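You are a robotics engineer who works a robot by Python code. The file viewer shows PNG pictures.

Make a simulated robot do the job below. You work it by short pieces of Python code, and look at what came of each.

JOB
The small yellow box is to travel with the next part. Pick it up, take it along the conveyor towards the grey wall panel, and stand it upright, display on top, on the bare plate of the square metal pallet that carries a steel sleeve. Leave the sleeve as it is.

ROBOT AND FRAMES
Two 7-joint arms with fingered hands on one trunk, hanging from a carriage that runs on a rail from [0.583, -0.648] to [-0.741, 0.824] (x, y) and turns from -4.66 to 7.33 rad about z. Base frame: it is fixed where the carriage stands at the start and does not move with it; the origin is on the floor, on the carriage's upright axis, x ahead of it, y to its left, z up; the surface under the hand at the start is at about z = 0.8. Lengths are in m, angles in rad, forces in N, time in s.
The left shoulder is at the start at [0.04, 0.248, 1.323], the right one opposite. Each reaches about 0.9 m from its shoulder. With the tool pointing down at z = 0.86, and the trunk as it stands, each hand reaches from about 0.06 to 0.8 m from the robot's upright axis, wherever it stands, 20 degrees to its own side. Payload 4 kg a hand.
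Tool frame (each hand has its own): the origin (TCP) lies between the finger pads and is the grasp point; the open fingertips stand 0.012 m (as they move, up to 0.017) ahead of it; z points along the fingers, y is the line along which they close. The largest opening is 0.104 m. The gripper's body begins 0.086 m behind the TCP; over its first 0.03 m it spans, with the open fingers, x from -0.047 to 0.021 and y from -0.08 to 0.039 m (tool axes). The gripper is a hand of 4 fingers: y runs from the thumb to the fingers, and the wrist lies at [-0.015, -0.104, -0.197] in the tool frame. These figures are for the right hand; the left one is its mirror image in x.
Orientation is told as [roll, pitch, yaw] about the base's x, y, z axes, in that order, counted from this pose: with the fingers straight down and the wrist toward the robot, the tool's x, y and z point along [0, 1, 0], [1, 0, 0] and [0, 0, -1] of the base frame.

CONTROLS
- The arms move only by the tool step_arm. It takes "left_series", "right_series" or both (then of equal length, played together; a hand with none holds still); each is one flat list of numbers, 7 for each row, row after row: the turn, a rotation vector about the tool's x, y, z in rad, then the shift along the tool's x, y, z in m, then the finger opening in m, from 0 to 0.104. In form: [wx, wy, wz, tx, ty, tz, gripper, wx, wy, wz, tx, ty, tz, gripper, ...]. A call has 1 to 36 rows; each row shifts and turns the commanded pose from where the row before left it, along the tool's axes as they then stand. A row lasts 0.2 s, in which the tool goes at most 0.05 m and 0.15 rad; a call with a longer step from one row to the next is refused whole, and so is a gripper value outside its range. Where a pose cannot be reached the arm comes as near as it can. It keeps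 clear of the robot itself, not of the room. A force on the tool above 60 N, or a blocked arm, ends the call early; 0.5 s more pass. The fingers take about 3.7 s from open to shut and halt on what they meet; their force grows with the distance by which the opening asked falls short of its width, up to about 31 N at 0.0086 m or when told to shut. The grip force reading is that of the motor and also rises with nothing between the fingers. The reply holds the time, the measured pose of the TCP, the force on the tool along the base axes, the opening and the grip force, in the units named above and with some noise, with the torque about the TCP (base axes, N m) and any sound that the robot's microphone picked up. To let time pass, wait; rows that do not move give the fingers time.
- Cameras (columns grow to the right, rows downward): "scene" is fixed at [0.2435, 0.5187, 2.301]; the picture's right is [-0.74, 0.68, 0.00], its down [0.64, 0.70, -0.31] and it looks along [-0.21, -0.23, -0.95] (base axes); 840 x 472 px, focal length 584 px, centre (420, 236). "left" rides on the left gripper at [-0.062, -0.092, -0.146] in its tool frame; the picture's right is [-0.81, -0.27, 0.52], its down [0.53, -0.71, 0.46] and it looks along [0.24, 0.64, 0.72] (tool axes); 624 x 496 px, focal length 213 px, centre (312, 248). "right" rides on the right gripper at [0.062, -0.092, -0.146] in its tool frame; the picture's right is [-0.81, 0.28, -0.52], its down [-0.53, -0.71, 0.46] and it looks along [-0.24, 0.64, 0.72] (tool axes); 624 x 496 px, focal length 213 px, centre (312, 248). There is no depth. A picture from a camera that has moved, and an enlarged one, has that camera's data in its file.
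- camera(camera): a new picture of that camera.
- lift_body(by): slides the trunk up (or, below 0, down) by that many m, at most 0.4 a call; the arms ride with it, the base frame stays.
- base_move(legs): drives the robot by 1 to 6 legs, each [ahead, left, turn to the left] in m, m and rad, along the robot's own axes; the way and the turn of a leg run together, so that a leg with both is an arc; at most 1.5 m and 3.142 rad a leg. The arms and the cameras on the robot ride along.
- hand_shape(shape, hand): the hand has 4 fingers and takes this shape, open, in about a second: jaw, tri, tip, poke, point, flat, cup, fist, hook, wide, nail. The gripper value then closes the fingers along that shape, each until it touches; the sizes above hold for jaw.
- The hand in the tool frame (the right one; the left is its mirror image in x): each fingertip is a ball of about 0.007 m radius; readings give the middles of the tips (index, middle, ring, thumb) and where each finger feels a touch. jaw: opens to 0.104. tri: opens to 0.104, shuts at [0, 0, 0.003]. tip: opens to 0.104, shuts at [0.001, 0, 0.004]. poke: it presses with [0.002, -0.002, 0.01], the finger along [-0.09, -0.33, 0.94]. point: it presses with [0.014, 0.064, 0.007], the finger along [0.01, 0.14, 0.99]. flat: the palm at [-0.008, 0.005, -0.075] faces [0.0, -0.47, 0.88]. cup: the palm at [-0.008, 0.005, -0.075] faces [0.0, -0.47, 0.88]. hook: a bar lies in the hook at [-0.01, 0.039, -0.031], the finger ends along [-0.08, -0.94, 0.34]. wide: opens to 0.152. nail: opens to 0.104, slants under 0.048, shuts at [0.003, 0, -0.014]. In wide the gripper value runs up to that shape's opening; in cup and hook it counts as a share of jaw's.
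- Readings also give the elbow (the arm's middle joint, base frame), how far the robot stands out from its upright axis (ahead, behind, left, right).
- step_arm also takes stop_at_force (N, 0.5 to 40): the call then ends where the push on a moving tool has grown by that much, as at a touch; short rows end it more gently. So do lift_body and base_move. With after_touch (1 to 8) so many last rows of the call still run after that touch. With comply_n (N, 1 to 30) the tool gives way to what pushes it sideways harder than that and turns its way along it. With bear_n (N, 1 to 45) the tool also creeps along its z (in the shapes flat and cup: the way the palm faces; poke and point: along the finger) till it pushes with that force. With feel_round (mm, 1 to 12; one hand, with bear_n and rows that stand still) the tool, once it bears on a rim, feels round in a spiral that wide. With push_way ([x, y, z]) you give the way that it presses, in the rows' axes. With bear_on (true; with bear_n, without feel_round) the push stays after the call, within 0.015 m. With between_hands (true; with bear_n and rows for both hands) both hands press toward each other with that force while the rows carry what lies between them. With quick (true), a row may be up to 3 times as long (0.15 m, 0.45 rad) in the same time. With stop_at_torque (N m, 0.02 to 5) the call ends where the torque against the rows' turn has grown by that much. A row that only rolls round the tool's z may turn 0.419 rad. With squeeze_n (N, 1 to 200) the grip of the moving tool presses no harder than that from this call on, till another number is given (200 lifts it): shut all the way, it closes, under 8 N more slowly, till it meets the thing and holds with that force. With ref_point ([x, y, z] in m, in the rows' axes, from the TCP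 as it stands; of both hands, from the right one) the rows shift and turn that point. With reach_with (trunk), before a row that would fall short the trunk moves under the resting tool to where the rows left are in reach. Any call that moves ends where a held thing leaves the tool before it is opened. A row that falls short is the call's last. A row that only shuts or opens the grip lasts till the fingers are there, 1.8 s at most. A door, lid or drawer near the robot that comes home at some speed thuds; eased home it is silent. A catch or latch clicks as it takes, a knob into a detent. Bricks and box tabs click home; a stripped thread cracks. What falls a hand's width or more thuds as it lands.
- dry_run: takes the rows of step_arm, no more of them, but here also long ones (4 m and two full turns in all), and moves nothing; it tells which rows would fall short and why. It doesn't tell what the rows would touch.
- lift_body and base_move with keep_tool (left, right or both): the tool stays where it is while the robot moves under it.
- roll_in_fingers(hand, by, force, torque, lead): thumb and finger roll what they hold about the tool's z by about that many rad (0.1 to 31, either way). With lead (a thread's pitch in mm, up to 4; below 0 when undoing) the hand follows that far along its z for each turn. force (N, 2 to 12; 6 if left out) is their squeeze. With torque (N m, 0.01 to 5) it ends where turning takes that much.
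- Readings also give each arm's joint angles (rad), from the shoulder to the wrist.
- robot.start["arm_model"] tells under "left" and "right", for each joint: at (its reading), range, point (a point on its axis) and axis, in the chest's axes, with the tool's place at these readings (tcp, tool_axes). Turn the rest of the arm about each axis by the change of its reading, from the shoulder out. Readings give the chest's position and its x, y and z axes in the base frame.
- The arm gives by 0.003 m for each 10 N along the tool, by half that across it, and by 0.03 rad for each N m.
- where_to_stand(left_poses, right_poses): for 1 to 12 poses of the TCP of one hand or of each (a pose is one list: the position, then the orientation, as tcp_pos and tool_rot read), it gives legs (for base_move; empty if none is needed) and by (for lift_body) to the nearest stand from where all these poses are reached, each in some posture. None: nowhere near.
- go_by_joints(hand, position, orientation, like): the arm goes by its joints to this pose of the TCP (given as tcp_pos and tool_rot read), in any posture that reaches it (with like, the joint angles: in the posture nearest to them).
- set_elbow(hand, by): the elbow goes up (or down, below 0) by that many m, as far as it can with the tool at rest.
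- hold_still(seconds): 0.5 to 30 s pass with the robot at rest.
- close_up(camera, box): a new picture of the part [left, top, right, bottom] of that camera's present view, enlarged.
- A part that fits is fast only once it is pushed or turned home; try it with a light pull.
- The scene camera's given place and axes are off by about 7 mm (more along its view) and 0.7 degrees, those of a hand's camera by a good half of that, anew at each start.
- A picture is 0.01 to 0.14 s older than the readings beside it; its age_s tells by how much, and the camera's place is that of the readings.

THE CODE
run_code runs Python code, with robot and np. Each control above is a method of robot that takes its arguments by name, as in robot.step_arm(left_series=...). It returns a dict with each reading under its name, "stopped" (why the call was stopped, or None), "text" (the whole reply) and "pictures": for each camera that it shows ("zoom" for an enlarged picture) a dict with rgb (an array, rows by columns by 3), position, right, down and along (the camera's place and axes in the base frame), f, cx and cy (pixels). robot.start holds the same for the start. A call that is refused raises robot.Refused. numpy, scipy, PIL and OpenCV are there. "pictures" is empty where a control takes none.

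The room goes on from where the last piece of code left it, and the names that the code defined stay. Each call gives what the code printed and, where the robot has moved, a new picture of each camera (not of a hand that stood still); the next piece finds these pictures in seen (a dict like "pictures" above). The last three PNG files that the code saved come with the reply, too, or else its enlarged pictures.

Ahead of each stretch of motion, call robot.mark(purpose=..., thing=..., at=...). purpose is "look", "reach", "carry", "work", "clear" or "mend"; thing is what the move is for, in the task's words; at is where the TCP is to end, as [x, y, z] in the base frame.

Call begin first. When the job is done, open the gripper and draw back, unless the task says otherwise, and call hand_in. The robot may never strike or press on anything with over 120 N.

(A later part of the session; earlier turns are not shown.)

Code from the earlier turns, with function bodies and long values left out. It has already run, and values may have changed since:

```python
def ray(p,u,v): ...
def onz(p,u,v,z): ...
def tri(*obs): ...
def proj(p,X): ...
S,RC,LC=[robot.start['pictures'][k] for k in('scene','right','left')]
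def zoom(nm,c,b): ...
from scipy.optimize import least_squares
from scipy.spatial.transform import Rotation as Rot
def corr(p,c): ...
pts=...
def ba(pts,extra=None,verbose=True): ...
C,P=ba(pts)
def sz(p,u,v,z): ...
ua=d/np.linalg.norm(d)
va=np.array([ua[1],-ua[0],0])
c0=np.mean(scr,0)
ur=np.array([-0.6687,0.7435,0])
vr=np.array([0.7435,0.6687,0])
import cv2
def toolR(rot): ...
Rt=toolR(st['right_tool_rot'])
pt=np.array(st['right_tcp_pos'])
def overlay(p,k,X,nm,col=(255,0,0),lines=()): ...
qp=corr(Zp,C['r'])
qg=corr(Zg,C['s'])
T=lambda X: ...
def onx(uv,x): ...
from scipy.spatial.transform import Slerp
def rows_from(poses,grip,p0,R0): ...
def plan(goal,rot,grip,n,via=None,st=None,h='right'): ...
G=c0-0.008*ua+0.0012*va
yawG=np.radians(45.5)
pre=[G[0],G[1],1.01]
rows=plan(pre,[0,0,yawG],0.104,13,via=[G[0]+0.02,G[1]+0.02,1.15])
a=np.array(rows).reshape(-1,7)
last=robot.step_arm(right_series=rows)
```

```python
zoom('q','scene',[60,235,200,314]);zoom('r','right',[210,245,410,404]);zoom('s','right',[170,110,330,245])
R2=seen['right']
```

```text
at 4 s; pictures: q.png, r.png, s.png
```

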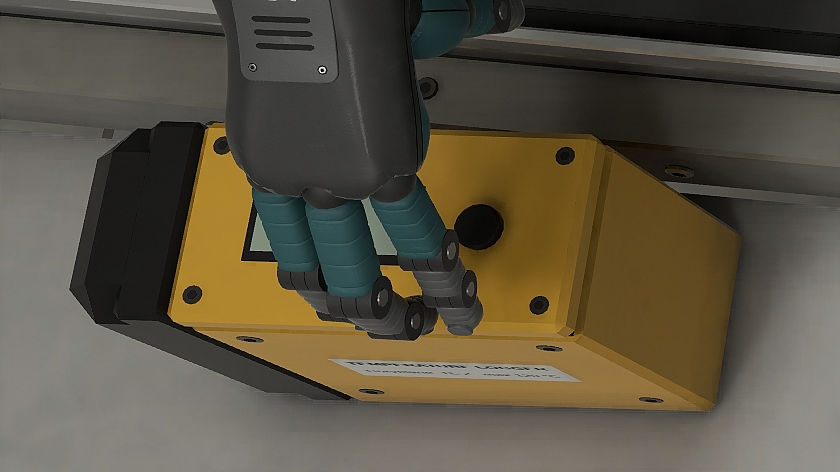

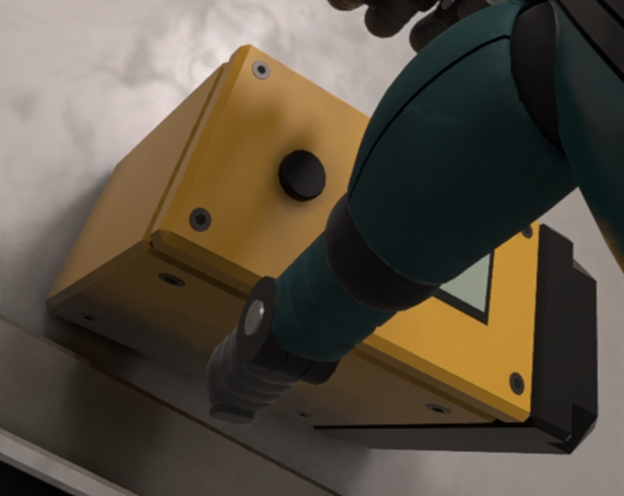

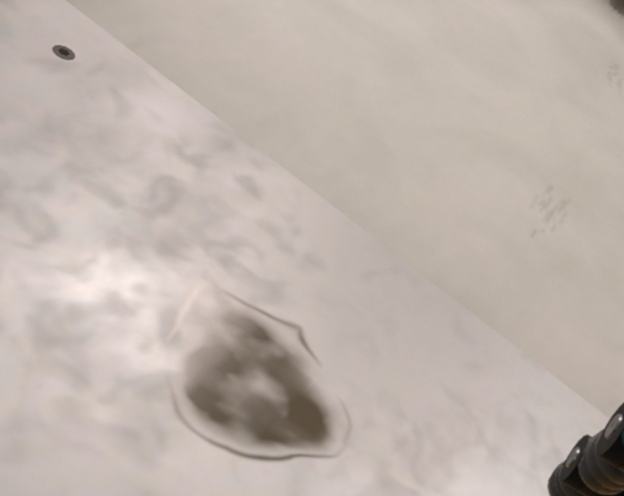

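```python
pts['tsc'].append(('r',Zs,63.5,52));pts['st2'].append(('r',Zs,300,328))
pts.update({'n_fl':[('s',Zq,192,294),('r',Zr,526,229)],'n_bl':[('s',Zq,223,145),('r',Zr,517,383)],'n_br':[('s',Zq,565,155),('r',Zr,200,219)],'n_fr':[('s',Zq,539,305),('r',Zr,261,70)],'btn':[('s',Zq,477,227),('r',Zr,304,174)]})
C,P=ba(pts)
scr=[P[k] for k in('n_fl','n_bl','n_br','n_fr')]
d=(scr[2]+scr[3]-scr[0]-scr[1]);d[2]=0;print('axis',np.degrees(np.arctan2(d[1],d[0])))
ua=d/np.linalg.norm(d);va=np.array([ua[1],-ua[0],0]);c1=np.mean(scr,0);print(c1,c1-c0)
old=Zq['rgb'].astype(float);zoom('q2','scene',[60,235,200,314]);print(np.abs(Zq2['rgb']-old).mean())
Rt=toolR(last['right_tool_rot']);pt=np.array(last['right_tcp_pos'])
overlay(Zq2,'s',[pt+Rt@np.array(t) for t in last['right_fingertips']]+scr,'q2')
overlay(Zr,'r',[pt+Rt@np.array(t) for t in last['right_fingertips']]+scr,'r2')
```

```text
cost 6.191470411014402 {'s': array([ 0.0016, -0.0002,  0.0107, -0.0016,  0.0151, -0.001 ]), 'r': array([-0.0018, -0.0045, -0.0009, -0.0002,  0.0059,  0.0024]), 'l': array([ 0.0003, -0.0005, -0.0045,  0.0023,  0.0035,  0.0014])} [0.0473 0.0532 0.0364]
[ 0.2 -0.   0.9 -0.1  1.3 -0.1 -0.5 -1.1 -0.1 -0.   0.8  0.3  0.1 -0.1
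 -0.7  0.3  0.5  0.2  0.4  0.1  0.3 -0.1  0.2  0.1  0.2 -0.   0.2  0.2
  0.3  0.   0.1  0.   0.1 -0.1 -0.2 -0.3 -0.3 -0.5  0.4  0.1 -0.1  0.1
 -0.4  0.1  0.  -0.2  0.3  0.4  0.2 -0.6 -0.4 -0.   0.2  0.   0.2  0.1
  0.2  0.1  0.1  0.1  0.1  0.1 -0.5  0.  -0.5 -0.1 -0.4  0.  -0.5 -0.1
 -0.3 -0.  -0.3 -0.1  0.2 -0.2 -0.1 -0.   0.5 -0.1  0.  -0.  -1.4  0.8]
ts_fl [ 0.5169 -0.1721  0.9552]
ss_ul [ 0.5183 -0.1583  0.924 ]
ss_ll [ 0.5183 -0.1575  0.8227]
rail [ 0.5591 -0.3384  0.8247]
st1 [0.4954 0.1331 0.8003]
st2 [0.5419 0.1015 0.8   ]
tsc [0.4567 0.3002 0.8   ]
n_fl [ 0.5748 -0.2099  0.9602]
n_bl [ 0.5327 -0.2521  0.9611]
n_br [ 0.4374 -0.1595  0.9609]
n_fr [ 0.4795 -0.117   0.9596]
btn [ 0.4787 -0.1576  0.9622]
axis 135.7786933744323
[ 0.5061 -0.1846  0.9604] [ 0.056  -0.0312  0.0154]
0.7974424939467313
at 4 s; pictures: q2.png, r2.png
```

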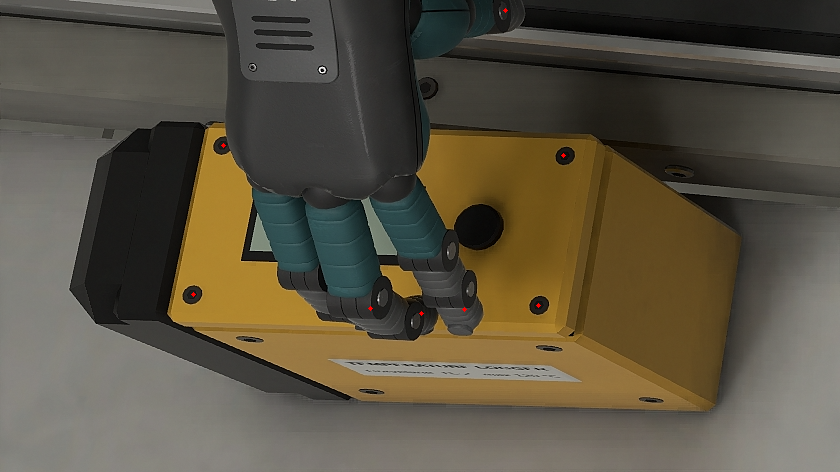

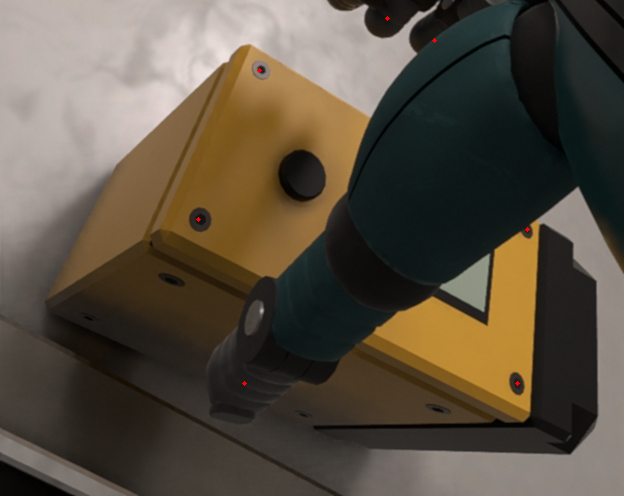

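```python
def plan3(goal,rot,grip,n,v1,v2,st=None,h='right'):
    st=st or last
    p0=np.array(st[h+'_tcp_pos']);R0=toolR(st[h+'_tool_rot']);R1=toolR(rot) if rot is not None else R0
    goal,v1,v2=[np.array(a,float) for a in(goal,v1,v2)]
    sl=Slerp([0,1],Rot.from_matrix([R0,R1]));poses=[]
    for i in range(1,n+1):
        t=i/n;s=0.4*t+0.6*(3*t*t-2*t**3)
        poses.append(((1-s)**3*p0+3*s*(1-s)**2*v1+3*s*s*(1-s)*v2+s**3*goal,sl(min(s*1.3,1)).as_matrix()))
    return rows_from(poses,grip,p0,R0),np.array([p for p,_ in poses])
def show(r):
    print('\n'.join(l for l in r['text'].split('\n') if not l.startswith('left_')))
G=c1-0.008*ua;yawG=np.radians(45.6)
rows,pp=plan3([G[0],G[1],0.940],[0,0,yawG],0.104,10,[G[0],G[1],1.008],[G[0],G[1],1.0])
print(pp)
robot.mark(purpose='reach',thing='small yellow box',at=[float(G[0]),float(G[1]),0.940])
last=robot.step_arm(right_series=rows);show(last)
zoom('t','scene',[50,225,190,304]);zoom('u','right',[200,180,450,420]);
```

```text
[[ 0.4645 -0.1628  1.0083]
 [ 0.4762 -0.1696  1.0076]
 [ 0.488  -0.1764  1.006 ]
 [ 0.4978 -0.1821  1.0025]
 [ 0.5048 -0.1861  0.9966]
 [ 0.5089 -0.1885  0.9876]
 [ 0.5109 -0.1897  0.9759]
 [ 0.5117 -0.1901  0.9626]
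 [ 0.5118 -0.1902  0.9497]
 [ 0.5118 -0.1902  0.94  ]]
t: 6.0
right_tcp_pos: [0.5116, -0.1891, 0.9403]
right_tool_rot: [0.001, 0.006, 0.799]
right_force: [0.7, 0.3, 0.5]
right_torque: [0.01, 0.01, 0.02]
right_grip_width: 0.1035
right_finger_force: 0.0
right_shape: jaw
right_fingertips: [[0.0054, 0.058, 0.0034], [-0.0106, 0.0599, 0.0041], [-0.0278, 0.0598, 0.0002], [0.0, -0.0591, 0.002]]
right_joint angles: [1.431, 1.018, -1.913, 1.873, -1.936, 0.524, -2.925]
right_elbow: [0.2319, -0.5076, 1.2876]
right joints allow a turn about the tool's z of: [6.109, 0.0]
trunk travel left (down, up): [-0.445, 0.318]
robot x, y, heading: [0.0013, 0.0018, -0.002]
stands out: [0.586, 0.094, 0.603, 0.586]
chest position: [-0.0008, -0.001, 1.323]
chest axes: [[1.0, 0.0, -0.0001], [0.0, 1.0, -0.0001], [0.0001, 0.0001, 1.0]]
at 6 s; pictures: scene, right, t.png, u.png
```

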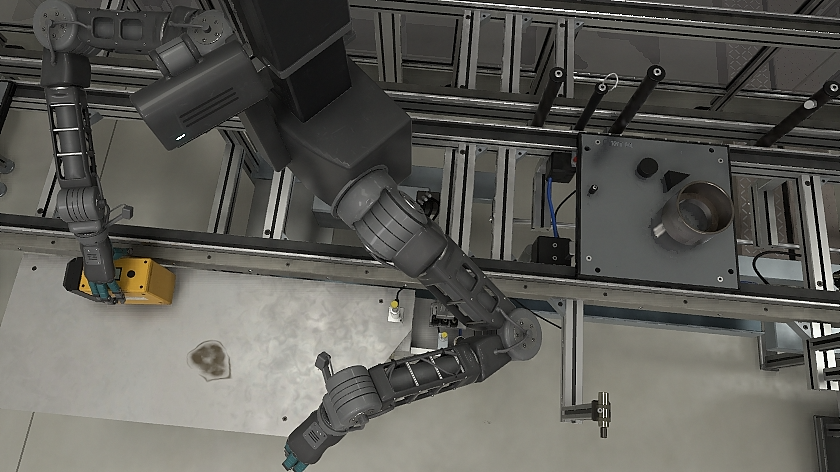

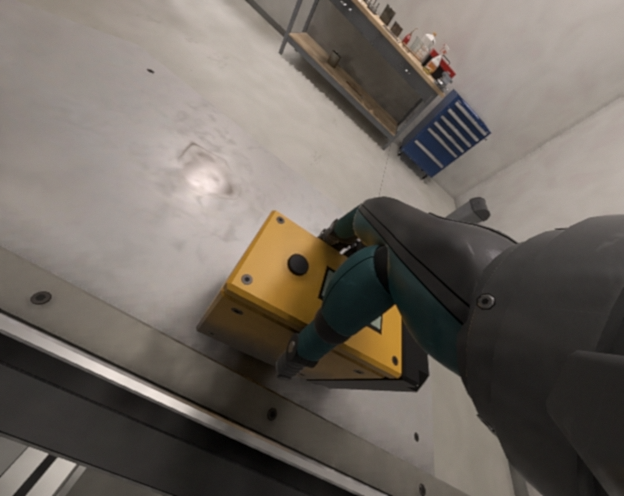

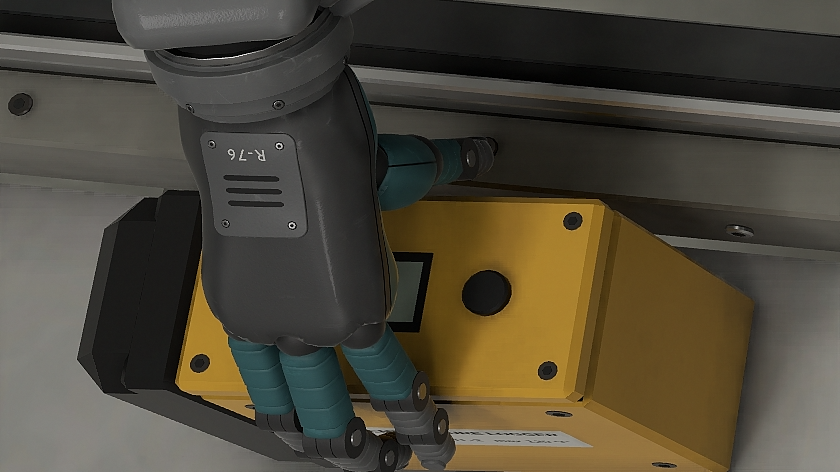

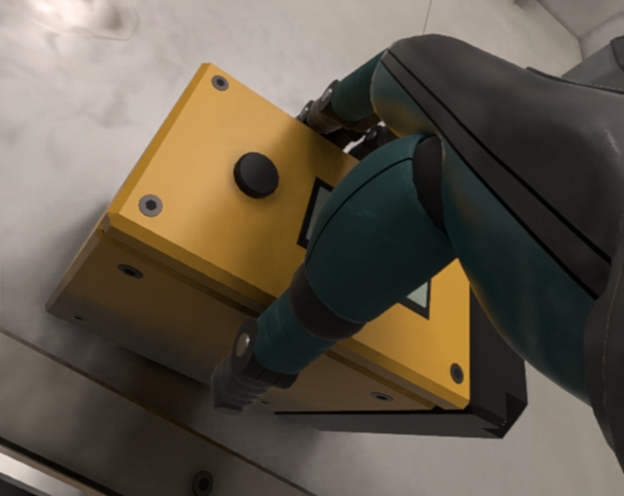

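```python
qs=corr(Zt,C['s']);qr=corr(Zu,C['r'])
br,e1=tri((qs,573,220),(qr,150,205));fr,e2=tri((qs,547,371),(qr,219,82));print(br,e1,fr,e2)
fl=onz(qs,199,363,0.96);bl=onz(qr,457,373,0.96)
print(fl,bl,onz(qr,150,205,.96),onz(qr,219,82,.96),onz(qs,573,220,.96),onz(qs,547,371,.96))
scr=[fl,bl,br,fr]
d=(scr[2]+scr[3]-scr[0]-scr[1]);d[2]=0;print('axis',np.degrees(np.arctan2(d[1],d[0])))
ua=d/np.linalg.norm(d);va=np.array([ua[1],-ua[0],0]);c2=np.mean(scr,0);print(c2,c2-c1)
Rt=toolR(last['right_tool_rot']);pt=np.array(last['right_tcp_pos']);print('centre in tool',Rt.T@(c2-pt))
import time
for i in range(3):
    r=robot.close_up(camera='scene',box=[50,225,190,304]);im=r['pictures']['zoom']['rgb']
    m=cv2.matchTemplate(im,Zt['rgb'][200:400,520:620],cv2.TM_CCOEFF_NORMED);print(r.get('t'),r['text'][:80],cv2.minMaxLoc(m)[1::2]);time.sleep(1)
```

```text
[ 0.4521 -0.1707  0.9609] [0.0007, 0.0007] [ 0.494  -0.1272  0.9601] [0.0011, 0.0011]
[ 0.5917 -0.2208  0.96  ] [ 0.5481 -0.2625  0.96  ] [ 0.4517 -0.1703  0.96  ] [ 0.4929 -0.1269  0.96  ] [ 0.453  -0.1714  0.96  ] [ 0.495  -0.1279  0.96  ]
axis 136.23244362250742
[ 0.5215 -0.1953  0.9602] [ 0.0154 -0.0107 -0.0002]
centre in tool [-0.0114  0.0023 -0.02  ]
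None 5.97 times; it has an f, cx and cy of its own (0.9993104338645935, (520, 200))
None 5.97 times; it has an f, cx and cy of its own (0.9993115067481995, (520, 200))
None 5.97 times; it has an f, cx and cy of its own (0.9993104934692383, (520, 200))
at 6 s; pictures: 034_zoom.png, 035_zoom.png, 036_zoom.png
```

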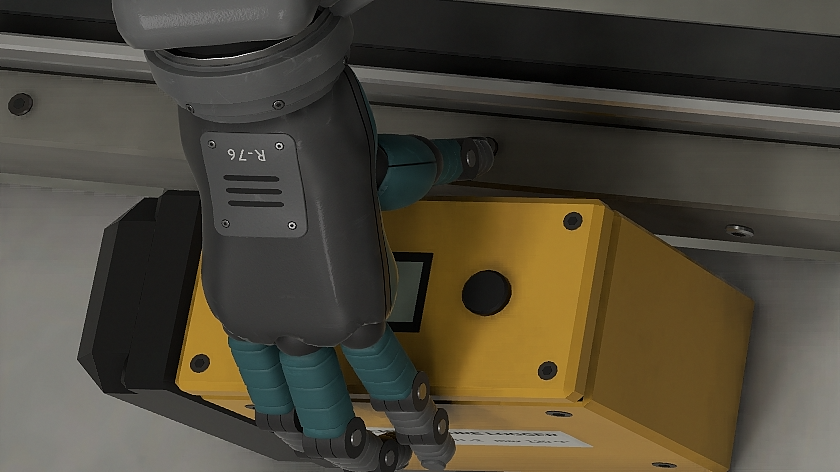

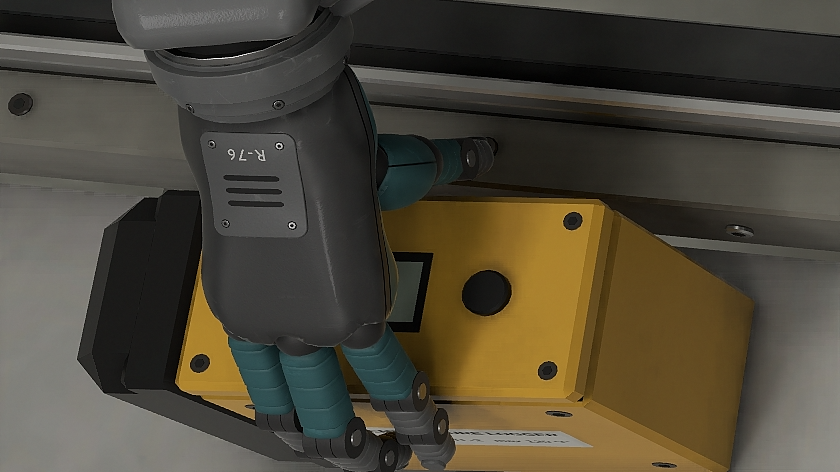

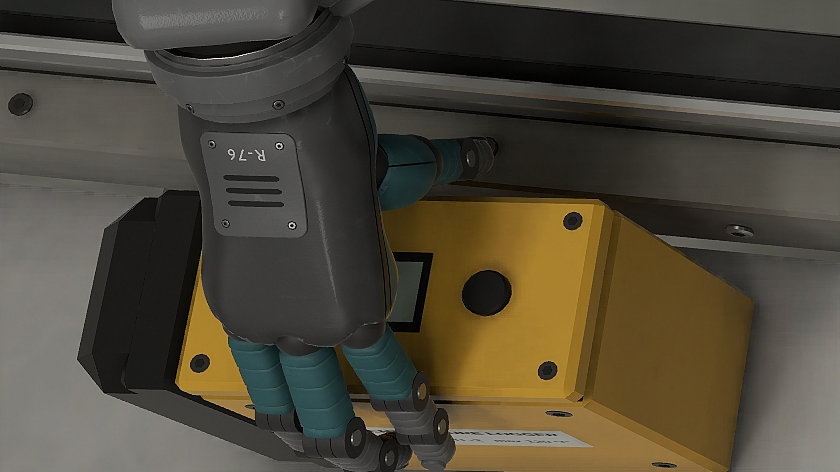

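```python
rows=[0,0,0,-0.006,0.0007,0,0.104, 0,0,0,-0.008,0.0008,0,0.104, 0,0,0,-0.005,0.0005,0,0.104]+[0,0,0,0,0,0,0.0]
dr=robot.dry_run(right_series=rows);print(dr['text'])
if 'every row is in reach' in dr['text']:
    robot.mark(purpose='reach',thing='small yellow box',at=[float(v) for v in pt+Rt@np.array([-0.019,0.002,0])])
    last=robot.step_arm(right_series=rows);show(last)
    zoom('v','scene',[50,230,190,309]);zoom('w','right',[200,180,450,420]);
```

```text
every row is in reach
right fingertips at the last pose, as now bent (base frame): [[0.563, -0.157, 0.937], [0.576, -0.168, 0.936], [0.589, -0.18, 0.94], [0.486, -0.245, 0.938]]
t: 8.7
right_tcp_pos: [0.5252, -0.2029, 0.9393]
right_tool_rot: [-0.001, 0.006, 0.805]
right_force: [0.0, -1.9, -0.8]
right_torque: [-0.01, -0.01, 0.13]
right_grip_width: 0.0715
right_finger_force: 31.4
right_shape: jaw
right_fingertips: [[0.0059, 0.0448, 0.0045], [-0.0108, 0.0453, 0.0042], [-0.0286, 0.0461, 0.0006], [-0.0002, -0.0443, 0.0033]]
right_touch: [[0.0067, 0.0404, 0.0044], [-0.0105, 0.0406, 0.0044], [-0.0282, 0.0416, 0.0002], [0.0003, -0.039, 0.0029]]
right_joint angles: [1.515, 0.993, -2.012, 1.813, -1.815, 0.469, -3.016]
right_elbow: [0.2403, -0.5054, 1.2985]
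right joints allow a turn about the tool's z of: [0.0, 0.0]
trunk travel left (down, up): [-0.445, 0.318]
robot x, y, heading: [0.0013, 0.0018, -0.002]
stands out: [0.599, 0.094, 0.603, 0.583]
chest position: [-0.0008, -0.001, 1.3227]
chest axes: [[1.0, -0.0001, -0.0001], [0.0001, 1.0, -0.0001], [0.0001, 0.0001, 1.0]]
at 9 s; pictures: scene, right, v.png, w.png
```

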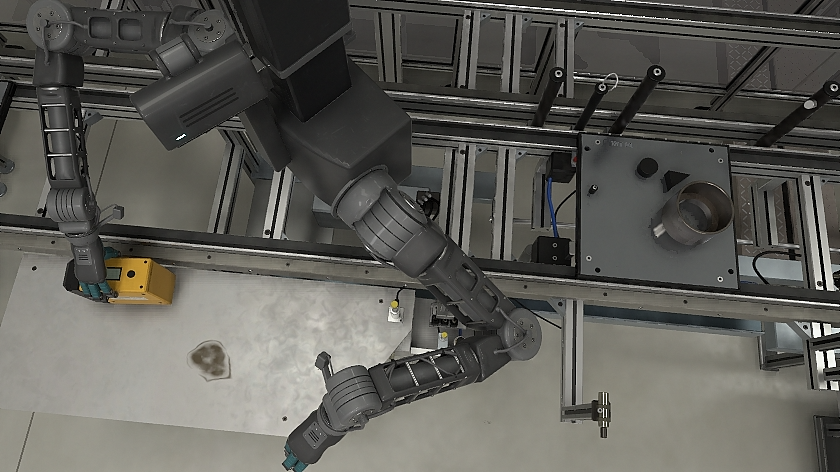

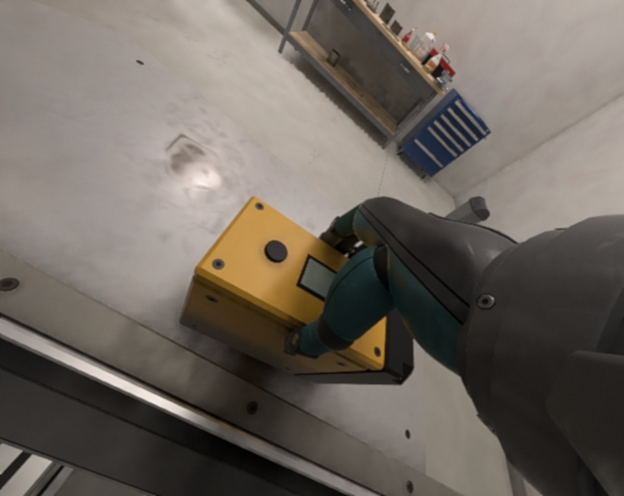

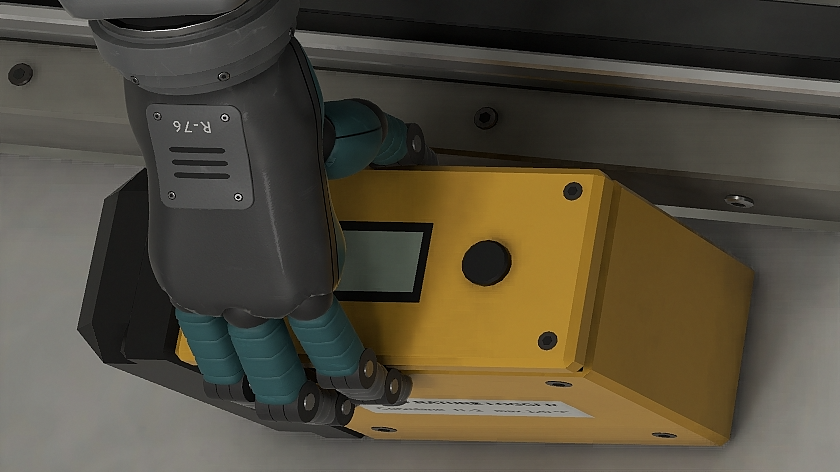

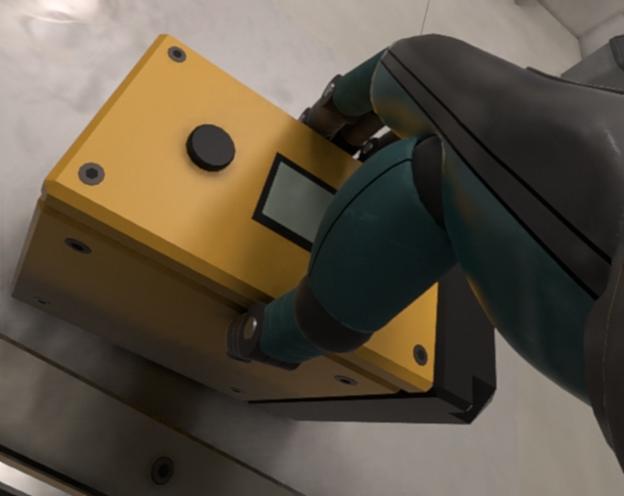

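```python
grasp_st=last;Wref=Zw
p0=np.array(last['right_tcp_pos'])
rows,pp=plan3([0.50,0.125,1.04],[0,0,np.radians(10)],0.0,14,p0+[0,0,0.11],[0.50,-0.05,1.04])
print(robot.dry_run(right_series=rows+[0,0,0,0,0,0.07,0]*4)['text'])
robot.mark(purpose='carry',thing='small yellow box',at=[-0.49,0.54,1.0])
last=robot.step_arm(right_series=[0,0,0,0,0,-0.004,0, 0,0,0,0,0,-0.007,0, 0,0,0,0,0,-0.009,0, 0,0,0,0,0,-0.008,0]);show(last)
zoom('x','right',[200,180,450,420]);
```

```text
every row is in reach
right fingertips at the last pose, as now bent (base frame): [[0.548, 0.14, 0.758], [0.551, 0.123, 0.758], [0.554, 0.106, 0.762], [0.461, 0.119, 0.759]]
t: 10.2
right_tcp_pos: [0.5262, -0.2035, 0.9653]
right_tool_rot: [0.006, 0.007, 0.799]
right_force: [0.4, 0.0, -14.0]
right_torque: [0.11, 0.08, 0.0]
right_grip_width: 0.0696
right_finger_force: 31.4
right_shape: jaw
right_fingertips: [[0.0052, 0.0456, 0.0047], [-0.0108, 0.0453, 0.0042], [-0.0278, 0.0449, -0.0001], [0.0018, -0.0432, 0.0023]]
right_touch: [[0.0059, 0.0407, 0.0038], [-0.0113, 0.0409, 0.0041], [-0.0283, 0.0402, -0.0002], [0.0019, -0.0392, 0.0025]]
right_joint angles: [1.646, 0.995, -2.105, 1.847, -1.742, 0.469, -3.021]
right_elbow: [0.2386, -0.5074, 1.3232]
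right joints allow a turn about the tool's z of: [0.0, 0.0]
trunk travel left (down, up): [-0.445, 0.318]
robot x, y, heading: [0.0013, 0.0018, -0.002]
stands out: [0.599, 0.094, 0.603, 0.585]
chest position: [-0.0008, 0.0003, 1.3236]
chest axes: [[1.0, 0.0, -0.0009], [0.0, 1.0, 0.0004], [0.0009, -0.0004, 1.0]]
at 10 s; pictures: scene, right, x.png
```

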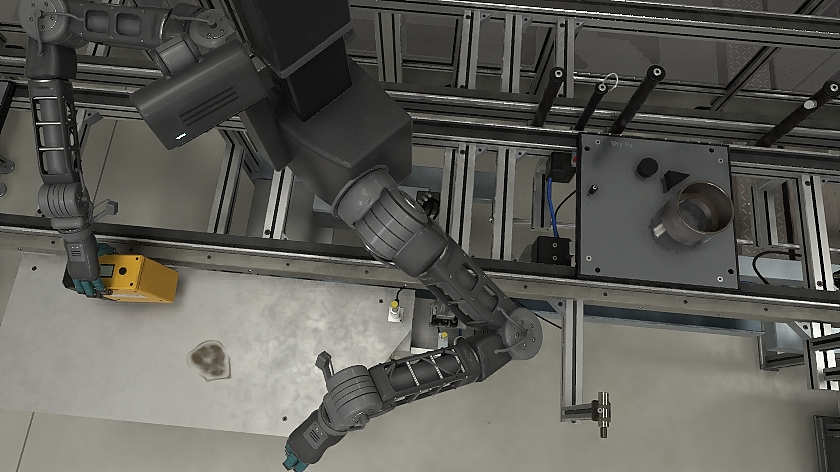

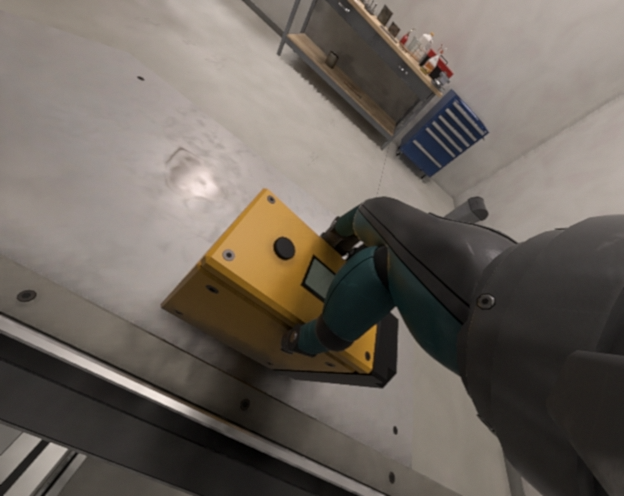

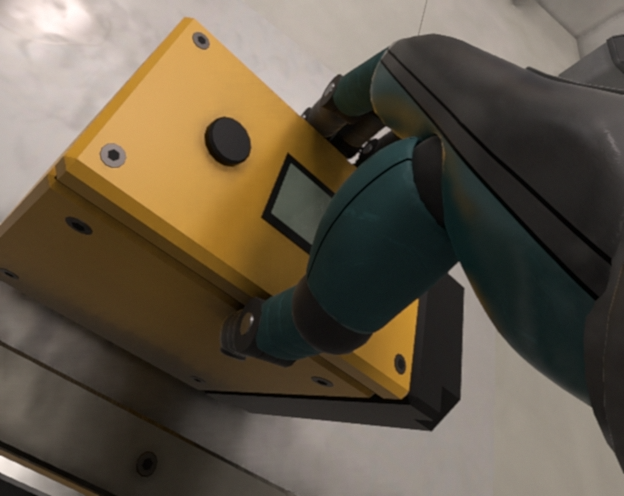

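```python
Rb0=np.array([ua,-va,[0,0,1]]).T  # box axes: x to the yellow end, z up
print(np.linalg.det(Rb0));cb0=np.array([c2[0],c2[1],0.96])
qw=corr(Wref,C['r'])
def onplane(q,uv,p,n):
    o,d=ray(q,*uv);return o+d*((p-o)@n)/(d@n)
ref={'fr':(176,54),'br':(91,173),'bl':(420,354),'btn':(212,145),'d1':(277,153),'d2':(253,218)}
M={k:Rb0.T@(onz(qw,*uv,0.9622 if k=='btn' else (0.9592 if k[0]=='d' else 0.96))-cb0) for k,uv in ref.items()}
for k,uv in{'su1':(78,245),'su2':(345,380),'sl1':(42,301),'sl2':(237,390),'bc':(12,294),'bk':(248,401)}.items():
    M[k]=Rb0.T@(onplane(qw,uv,cb0-0.040*va,va)-cb0)
for k in M: print(k,M[k])
def pnp(obs,x0=None):
    def res(x):
        R=Rot.from_rotvec(x[3:]).as_matrix()
        return np.concatenate([proj(q,x[:3]+R@M[k])-uv for q,k,uv in obs])
    s=least_squares(res,x0 if x0 is not None else np.r_[cb0,Rot.from_matrix(Rb0).as_rotvec()]);print('rms',np.sqrt(np.mean(s.fun**2)))
    return s.x[:3],Rot.from_rotvec(s.x[3:]).as_matrix()
qx=corr(Zx,C['r'])
cb,Rb=pnp([(qx,k,uv) for k,uv in{'fr':(200,40),'br':(113,155),'bl':(400,363),'btn':(230,139),'su1':(79,226),'su2':(322,381),'sl1':(9,274),'sl2':(197,380),'d1':(288,153),'d2':(262,216)}.items()])
print(cb,np.degrees(Rot.from_matrix(Rb).as_euler('ZYX')))
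for x in(0.08,-0.078,-0.105,-0.118):
    for y in(-.04,.04): print(x,y,cb+Rb@np.array([x,y,-0.16]))
Rt=toolR(last['right_tool_rot']);pt=np.array(last['right_tcp_pos'])
for t in last['right_touch']: print('touch in box',Rb.T@(pt+Rt@np.array(t)-cb))
zoom('y','scene',[50,235,190,314]);zoom('y2','right',[260,310,410,410]);
```

```text
1.0
fr [ 0.0674 -0.0306  0.    ]
br [0.0672 0.0285 0.    ]
bl [-0.0653  0.0282  0.    ]
btn [ 0.0396 -0.0016  0.0022]
d1 [ 0.015  -0.0169 -0.0008]
d2 [ 0.0147  0.0136 -0.0008]
su1 [ 0.0591  0.04   -0.0268]
su2 [-0.0537  0.04   -0.0271]
sl1 [ 0.0593  0.04   -0.1249]
sl2 [-0.0536  0.04   -0.1232]
bc [ 0.0735  0.04   -0.1391]
bk [-0.0686  0.04   -0.1374]
rms 0.7026666558048128
[ 0.5215 -0.1985  0.9864] [133.9103 -10.0919   0.5168]
0.08 -0.04 [ 0.4752 -0.0948  0.8425]
0.08 0.04 [ 0.4177 -0.1504  0.8432]
-0.078 -0.04 [ 0.5831 -0.2069  0.8148]
-0.078 0.04 [ 0.5255 -0.2624  0.8156]
-0.105 -0.04 [ 0.6015 -0.226   0.8101]
-0.105 0.04 [ 0.544  -0.2816  0.8108]
-0.118 -0.04 [ 0.6104 -0.2352  0.8078]
-0.118 0.04 [ 0.5529 -0.2908  0.8085]
touch in box [-0.004  -0.0406 -0.0245]
touch in box [-0.021  -0.0413 -0.0218]
touch in box [-0.037  -0.0411 -0.0147]
touch in box [-0.0102  0.0392 -0.0222]
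at 10 s; pictures: y.png, y2.png
```

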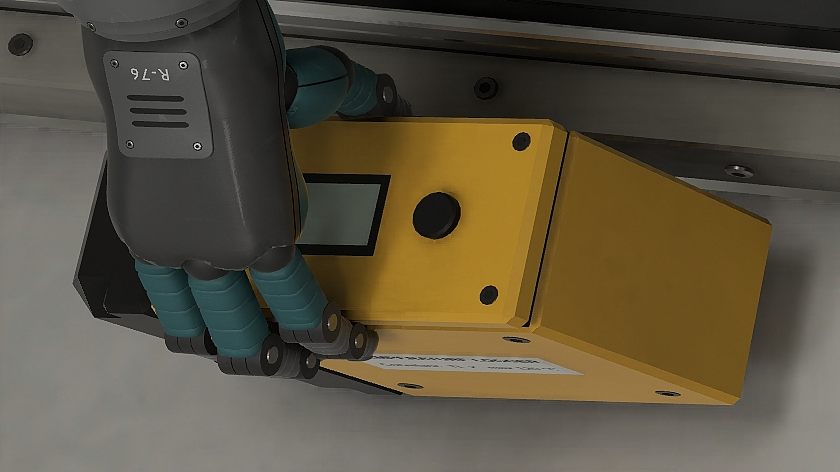

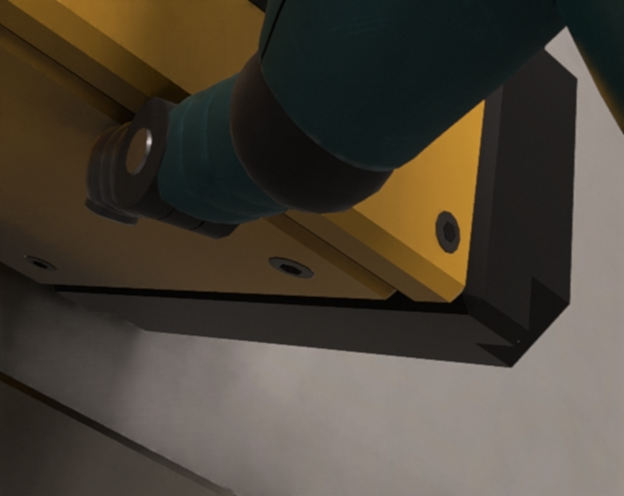

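```python
def track(A,B,uv,w=14,s=45):
    u,v=[int(round(t)) for t in uv];a=cv2.copyMakeBorder(A['rgb'],80,80,80,80,cv2.BORDER_REPLICATE);b=cv2.copyMakeBorder(B['rgb'],80,80,80,80,cv2.BORDER_REPLICATE)
    U,V=u+80,v+80
    m=cv2.matchTemplate(b[V-s-w:V+s+w+1,U-s-w:U+s+w+1],a[V-w:V+w+1,U-w:U+w+1],cv2.TM_CCOEFF_NORMED)
    _,sc,_,l=cv2.minMaxLoc(m);return (uv[0]+l[0]-s,uv[1]+l[1]-s),sc
FX={'fr':(200,40),'br':(113,155),'bl':(400,363),'btn':(230,139),'su1':(79,226),'su2':(322,381),'sl2':(197,380),'d1':(288,153),'d2':(262,216)}
def boxpose(nm='bp'):
    B=zoom(nm,'right',[200,180,450,420]);q=corr(B,C['r']);obs=[]
    for k,uv in FX.items():
        p,sc=track(Zx,B,uv,w=28 if k=='btn' else 14)
        if sc>0.75: obs.append((q,k,p))
    print([(k,p) for _,k,p in obs])
    Rt=toolR(last['right_tool_rot']);pt=np.array(last['right_tcp_pos'])
    cb,Rb=pnp(obs,np.r_[pt+[0,0,.02],Rot.from_matrix(Rt@np.diag([1,-1,-1])).as_rotvec()])
    print('box',cb,np.degrees(Rot.from_matrix(Rb).as_euler('ZYX')),'tcp in box',Rb.T@(pt-cb))
    for t in last.get('right_touch',[]):
        if t is not None and len(t)==3: print('touch in box',Rb.T@(pt+Rt@np.array(t)-cb))
    return cb,Rb
last=robot.hold_still(seconds=1.5);show(last)
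cb,Rb=boxpose()
```

```text
t: 11.7
right_tcp_pos: [0.5264, -0.2037, 0.9653]
right_tool_rot: [0.006, 0.007, 0.799]
right_force: [-0.8, -1.2, -14.4]
right_mean force: [0.07, -0.23, -14.79]
right_torque: [0.11, 0.16, 0.02]
right_grip_width: 0.0696
right_finger_force: 31.1
right_shape: jaw
right_fingertips: [[0.0061, 0.0452, 0.0043], [-0.0108, 0.0453, 0.0042], [-0.0269, 0.045, -0.0003], [0.0005, -0.0439, 0.0034]]
right_touch: [[0.0059, 0.0417, 0.0036], [-0.0107, 0.0412, 0.0038], [-0.0262, 0.0408, 0.0], [0.0, -0.0388, 0.0035]]
right_joint angles: [1.646, 0.995, -2.103, 1.847, -1.74, 0.469, -3.021]
right_elbow: [0.2386, -0.5074, 1.3232]
trunk travel left (down, up): [-0.445, 0.318]
robot x, y, heading: [0.0013, 0.0018, -0.002]
stands out: [0.6, 0.094, 0.603, 0.585]
chest position: [-0.0008, 0.0002, 1.3236]
chest axes: [[1.0, 0.0, -0.0009], [0.0, 1.0, 0.0003], [0.0009, -0.0003, 1.0]]
[('fr', (197, 44)), ('br', (114, 164)), ('bl', (405, 360)), ('btn', (230, 143)), ('su1', (81, 235)), ('su2', (327, 379)), ('sl2', (202, 380)), ('d1', (288, 154)), ('d2', (264, 219))]
rms 0.8486391584013343
box [ 0.522  -0.1994  0.9866] [135.7953 -10.0211   0.5929] tcp in box [-0.0097 -0.0002 -0.0199]
touch in box [-0.0046 -0.0419 -0.0243]
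touch in box [-0.021  -0.0413 -0.0217]
touch in box [-0.0356 -0.0409 -0.0153]
touch in box [-0.0103  0.0386 -0.0235]
at 12 s; pictures: scene, bp.png
```

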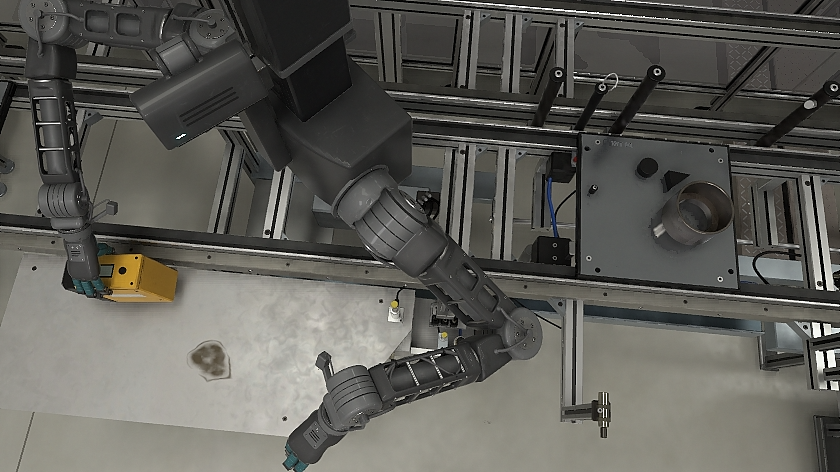

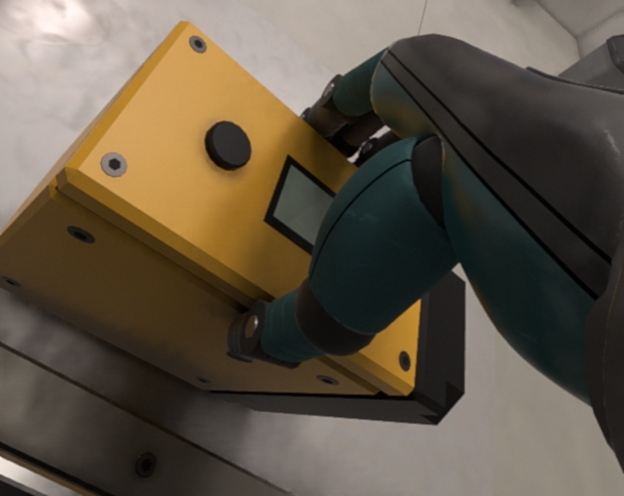

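```python
p0=np.array(last['right_tcp_pos'])
rows,pp=plan3([0.50,0.125,1.05],[0,0,np.radians(10)],0.0,20,p0+[0,0.01,0.08],[0.505,-0.03,1.05])
print(np.linalg.norm(np.diff(np.vstack([p0,pp]),axis=0),axis=1))
dr=robot.dry_run(right_series=rows);print(dr['text'])
if 'every row is in reach' in dr['text']:
    robot.mark(purpose='carry',thing='small yellow box',at=[0.50,0.125,1.05])
    last=robot.step_arm(right_series=rows);show(last)
    cb,Rb=boxpose()
```

```text
[0.0058 0.0075 0.0091 0.0106 0.0124 0.0145 0.0168 0.0192 0.0216 0.0236
 0.0252 0.0263 0.0267 0.0264 0.0253 0.0237 0.0214 0.0185 0.0151 0.0113]
every row is in reach
right fingertips at the last pose, as now bent (base frame): [[0.544, 0.14, 1.048], [0.547, 0.123, 1.048], [0.55, 0.107, 1.052], [0.457, 0.119, 1.049]]
t: 16.9
right_tcp_pos: [0.5016, 0.1264, 1.0509]
right_tool_rot: [-0.001, -0.005, 0.171]
right_force: [0.5, 0.1, -14.2]
right_torque: [0.09, 0.04, -0.01]
right_grip_width: 0.069
right_finger_force: 31.3
right_shape: jaw
right_fingertips: [[0.0061, 0.0452, 0.0043], [-0.0119, 0.0451, 0.004], [-0.0269, 0.045, -0.0003], [0.0017, -0.0439, 0.0034]]
right_touch: [[0.0059, 0.0407, 0.0044], [-0.0123, 0.0409, 0.0041], [-0.0274, 0.0406, 0.0002], [0.0009, -0.039, 0.0028]]
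right_joint angles: [1.607, 0.089, -1.799, 1.655, -2.224, 1.281, -1.578]
right_elbow: [0.3662, -0.2478, 1.3279]
right joints allow a turn about the tool's z of: [1.571, -1.047]
trunk travel left (down, up): [-0.445, 0.318]
robot x, y, heading: [0.0013, 0.0018, -0.002]
stands out: [0.575, 0.094, 0.603, 0.317]
chest position: [-0.002, 0.0001, 1.3221]
chest axes: [[1.0, 0.0, -0.0008], [0.0, 1.0, -0.0002], [0.0008, 0.0002, 1.0]]
[('fr', (202, 41)), ('br', (117, 158)), ('bl', (400, 362)), ('btn', (233, 141)), ('su1', (81, 229)), ('su2', (321, 380)), ('d1', (289, 154)), ('d2', (264, 218))]
rms 0.8532013164859429
box [0.5004 0.1325 1.0714] [ 98.9902 -11.0352  -0.0865] tcp in box [-0.01   -0.0002 -0.0189]
touch in box [-0.0044 -0.0408 -0.0243]
touch in box [-0.0222 -0.0413 -0.0206]
touch in box [-0.0363 -0.0412 -0.0138]
touch in box [-0.0102  0.0388 -0.0219]
at 17 s; pictures: scene, right, bp.png
```

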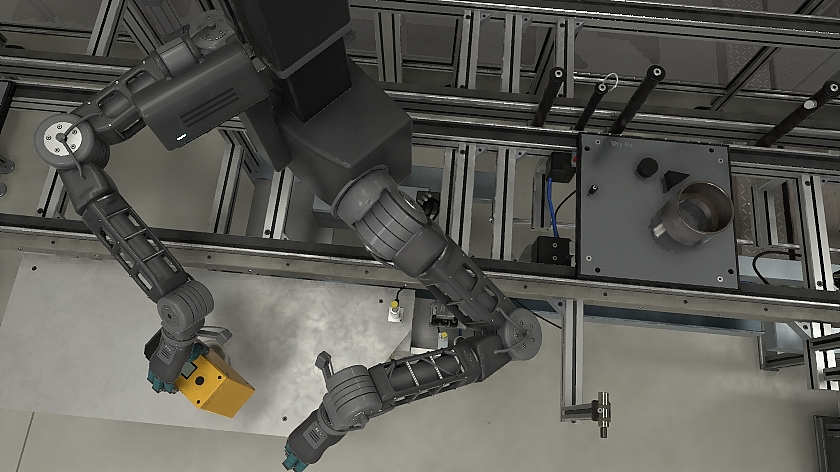

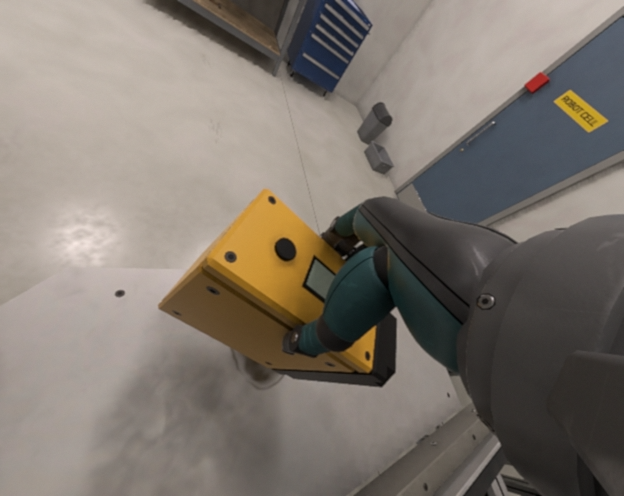

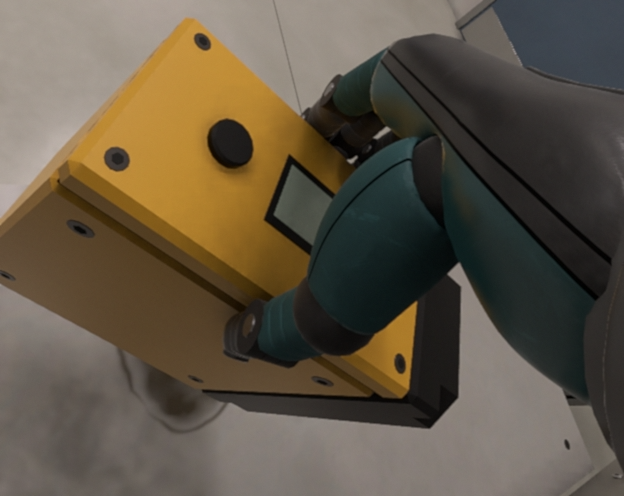

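```python
def height(p,base,top,zb):
    q=corr(p,C['s']);b=onz(q,*base,zb);o,d=ray(q,*top);t=(b[:2]-o[:2])@d[:2]/(d[:2]@d[:2]);return b,o+t*d
for zb in(0.82,0.87):
    print(height(Zd,(553,350),(609,204),zb));print(height(Ze,(215,368),(330,200),zb));print(height(Ze,(615,405),(822,243),zb))
print('sensor',height(Zf,(215,335),(283,328),0.82))
zoom('c2','scene',[570,125,670,290]);print(np.abs(Zc2['rgb'].astype(float)-Zc['rgb'])[:,300:].mean())
for z in(0.84,0.87,0.90):
    print(z,{nm:sz(Zc,*uv,z)[:2] for nm,uv in dict(s1=(356,48),s2=(708,102),s3=(707,440),s4=(331,381),free=(435,305)).items()})
    a=onz(corr(Zb,C['r']),195,257,z);print(a@vr,sz(Zc,331,381,z)@vr,sz(Zc,707,440,z)@vr)
```

```text
(array([-0.5641,  0.1694,  0.82  ]), array([-0.5621,  0.1648,  1.0772]))
(array([-0.7105,  0.3301,  0.82  ]), array([-0.7102,  0.3283,  1.1161]))
(array([-0.9804,  0.6317,  0.82  ]), array([-0.9802,  0.6338,  1.1219]))
(array([-0.5367,  0.1812,  0.87  ]), array([-0.5348,  0.1768,  1.1184]))
(array([-0.6782,  0.3364,  0.87  ]), array([-0.6779,  0.3347,  1.1561]))
(array([-0.9389,  0.6278,  0.87  ]), array([-0.9387,  0.6299,  1.1616]))
sensor (array([-0.0634,  0.7645,  0.82  ]), array([-0.0648,  0.7628,  1.0477]))
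0.8304810106716887
0.84 {'s1': array([-0.6406,  0.3192]), 's2': array([-0.8489,  0.5863]), 's3': array([-0.5834,  0.7946]), 's4': array([-0.3741,  0.5283]), 'free': array([-0.4989,  0.5443])}
0.06842039946452477 0.0751698952433076 0.09757614712567221
0.87 {'s1': array([-0.6224,  0.3233]), 's2': array([-0.8264,  0.5849]), 's3': array([-0.5664,  0.7888]), 's4': array([-0.3614,  0.5281]), 'free': array([-0.4836,  0.5437])}
0.09230341563151764 0.08445669074826863 0.10639963687188517
0.9 {'s1': array([-0.6042,  0.3274]), 's2': array([-0.8039,  0.5834]), 's3': array([-0.5493,  0.7831]), 's4': array([-0.3487,  0.5279]), 'free': array([-0.4683,  0.5431])}
0.11618643179851047 0.09374348625322962 0.11522312661809818
at 17 s; pictures: c2.png
```

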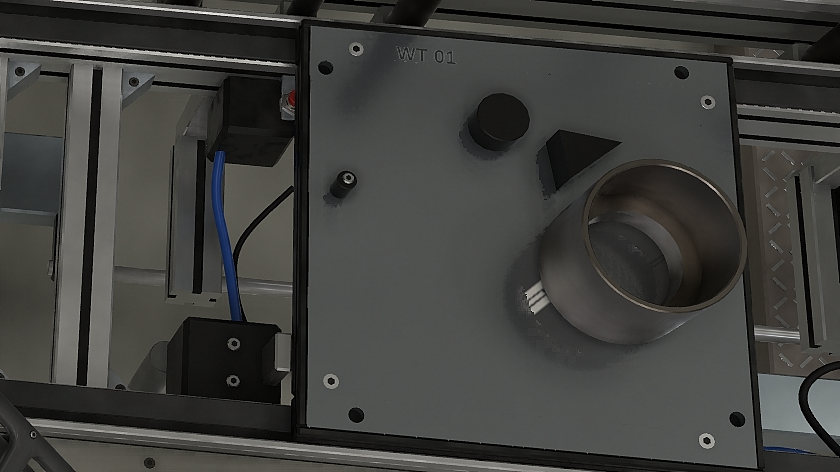

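```python
robot.mark(purpose='carry',thing='small yellow box',at=[-0.485,0.542,1.25])
last=robot.lift_body(by=0.2);print(last['stopped'],last['right_tcp_pos'],last['right_force'],last['left_tcp_pos'],last['left_elbow'])
cb,Rb=boxpose()
depth=-(Rb.T@(np.array(last['right_tcp_pos'])-cb))[2]
if last['stopped'] is None and depth>0.016:
    th=2.06;d=0.21*ur[:2];a=-th/2
    v=(th/2)/np.sin(th/2)*np.array([[np.cos(a),-np.sin(a)],[np.sin(a),np.cos(a)]])@d
    try:
        last=robot.base_move(legs=[[float(v[0]),float(v[1]),th]]);print(last['text'])
        cb,Rb=boxpose()
    except robot.Refused as e: print('refused',e)
```

```text
None [0.5012, 0.1276, 1.2506] [-0.6, -0.9, -15.4] [0.3809, 0.4093, 1.3403] [-0.013, 0.5222, 1.3552]
[('fr', (200, 42)), ('br', (118, 162)), ('bl', (401, 360)), ('btn', (233, 143)), ('su1', (81, 233)), ('su2', (323, 379)), ('d1', (290, 155)), ('d2', (265, 219))]
rms 1.0327835876047182
box [0.4989 0.131  1.2712] [ 99.8942 -11.3785   0.0338] tcp in box [-0.0077 -0.0017 -0.0195]
touch in box [-0.0016 -0.0427 -0.0246]
touch in box [-0.0197 -0.0426 -0.0208]
touch in box [-0.0339 -0.0426 -0.0134]
touch in box [-0.0081  0.0368 -0.0232]
t: 25.2
left_tcp_pos: [-0.6823, 0.2933, 1.3393]
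left_tool_rot: [0.0, -0.001, 2.071]
left_force: [-0.7, -0.3, 0.2]
left_torque: [0.0, -0.01, 0.01]
left_grip_width: 0.104
left_finger_force: 0.1
left_shape: jaw
left_fingertips: [[-0.0057, 0.0571, 0.0027], [0.0112, 0.059, 0.0035], [0.0277, 0.0605, 0.0006], [-0.0004, -0.0594, 0.0019]]
left_joint angles: [-0.422, 0.951, 0.74, 2.426, 1.079, -1.531, 0.365]
left_elbow: [-0.5977, -0.1029, 1.356]
right_tcp_pos: [-0.4917, 0.5339, 1.2511]
right_tool_rot: [-0.004, -0.004, 2.24]
right_force: [0.2, 0.0, -14.9]
right_torque: [-0.05, 0.06, -0.01]
right_grip_width: 0.0657
right_finger_force: 31.2
right_shape: jaw
right_fingertips: [[0.0061, 0.0452, 0.0043], [-0.011, 0.0452, 0.0038], [-0.0269, 0.045, -0.0003], [-0.0004, -0.0436, 0.0023]]
right_touch: [[0.0064, 0.0408, 0.0042], [-0.0108, 0.0411, 0.0037], [-0.0266, 0.0412, 0.0005], [0.0, -0.0388, 0.003]]
right_joint angles: [1.609, 0.087, -1.805, 1.655, -2.222, 1.279, -1.573]
right_elbow: [-0.098, 0.5953, 1.5281]
trunk travel left (down, up): [-0.645, 0.118]
robot x, y, heading: [-0.1399, 0.153, 2.069]
stands out: [0.575, 0.094, 0.603, 0.316]
chest position: [-0.1402, 0.1561, 1.5217]
chest axes: [[-0.4796, 0.8775, -0.0008], [-0.8775, -0.4796, -0.0002], [-0.0005, 0.0006, 1.0]]
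cut short: leg 1
[('fr', (202, 42)), ('br', (121, 163)), ('bl', (400, 360)), ('btn', (235, 143)), ('su1', (82, 233)), ('su2', (323, 379)), ('d1', (291, 156)), ('d2', (267, 220))]
rms 1.0120979420919105
box [-0.4942  0.5322  1.2718] [-141.3734  -11.9415    0.1104] tcp in box [-0.0072  0.0002 -0.0197]
touch in box [-0.002  -0.0406 -0.0248]
touch in box [-0.0187 -0.0408 -0.0207]
touch in box [-0.0335 -0.0408 -0.0143]
touch in box [-0.0077  0.039  -0.0229]
at 25 s; pictures: scene, right, left, bp.png
```

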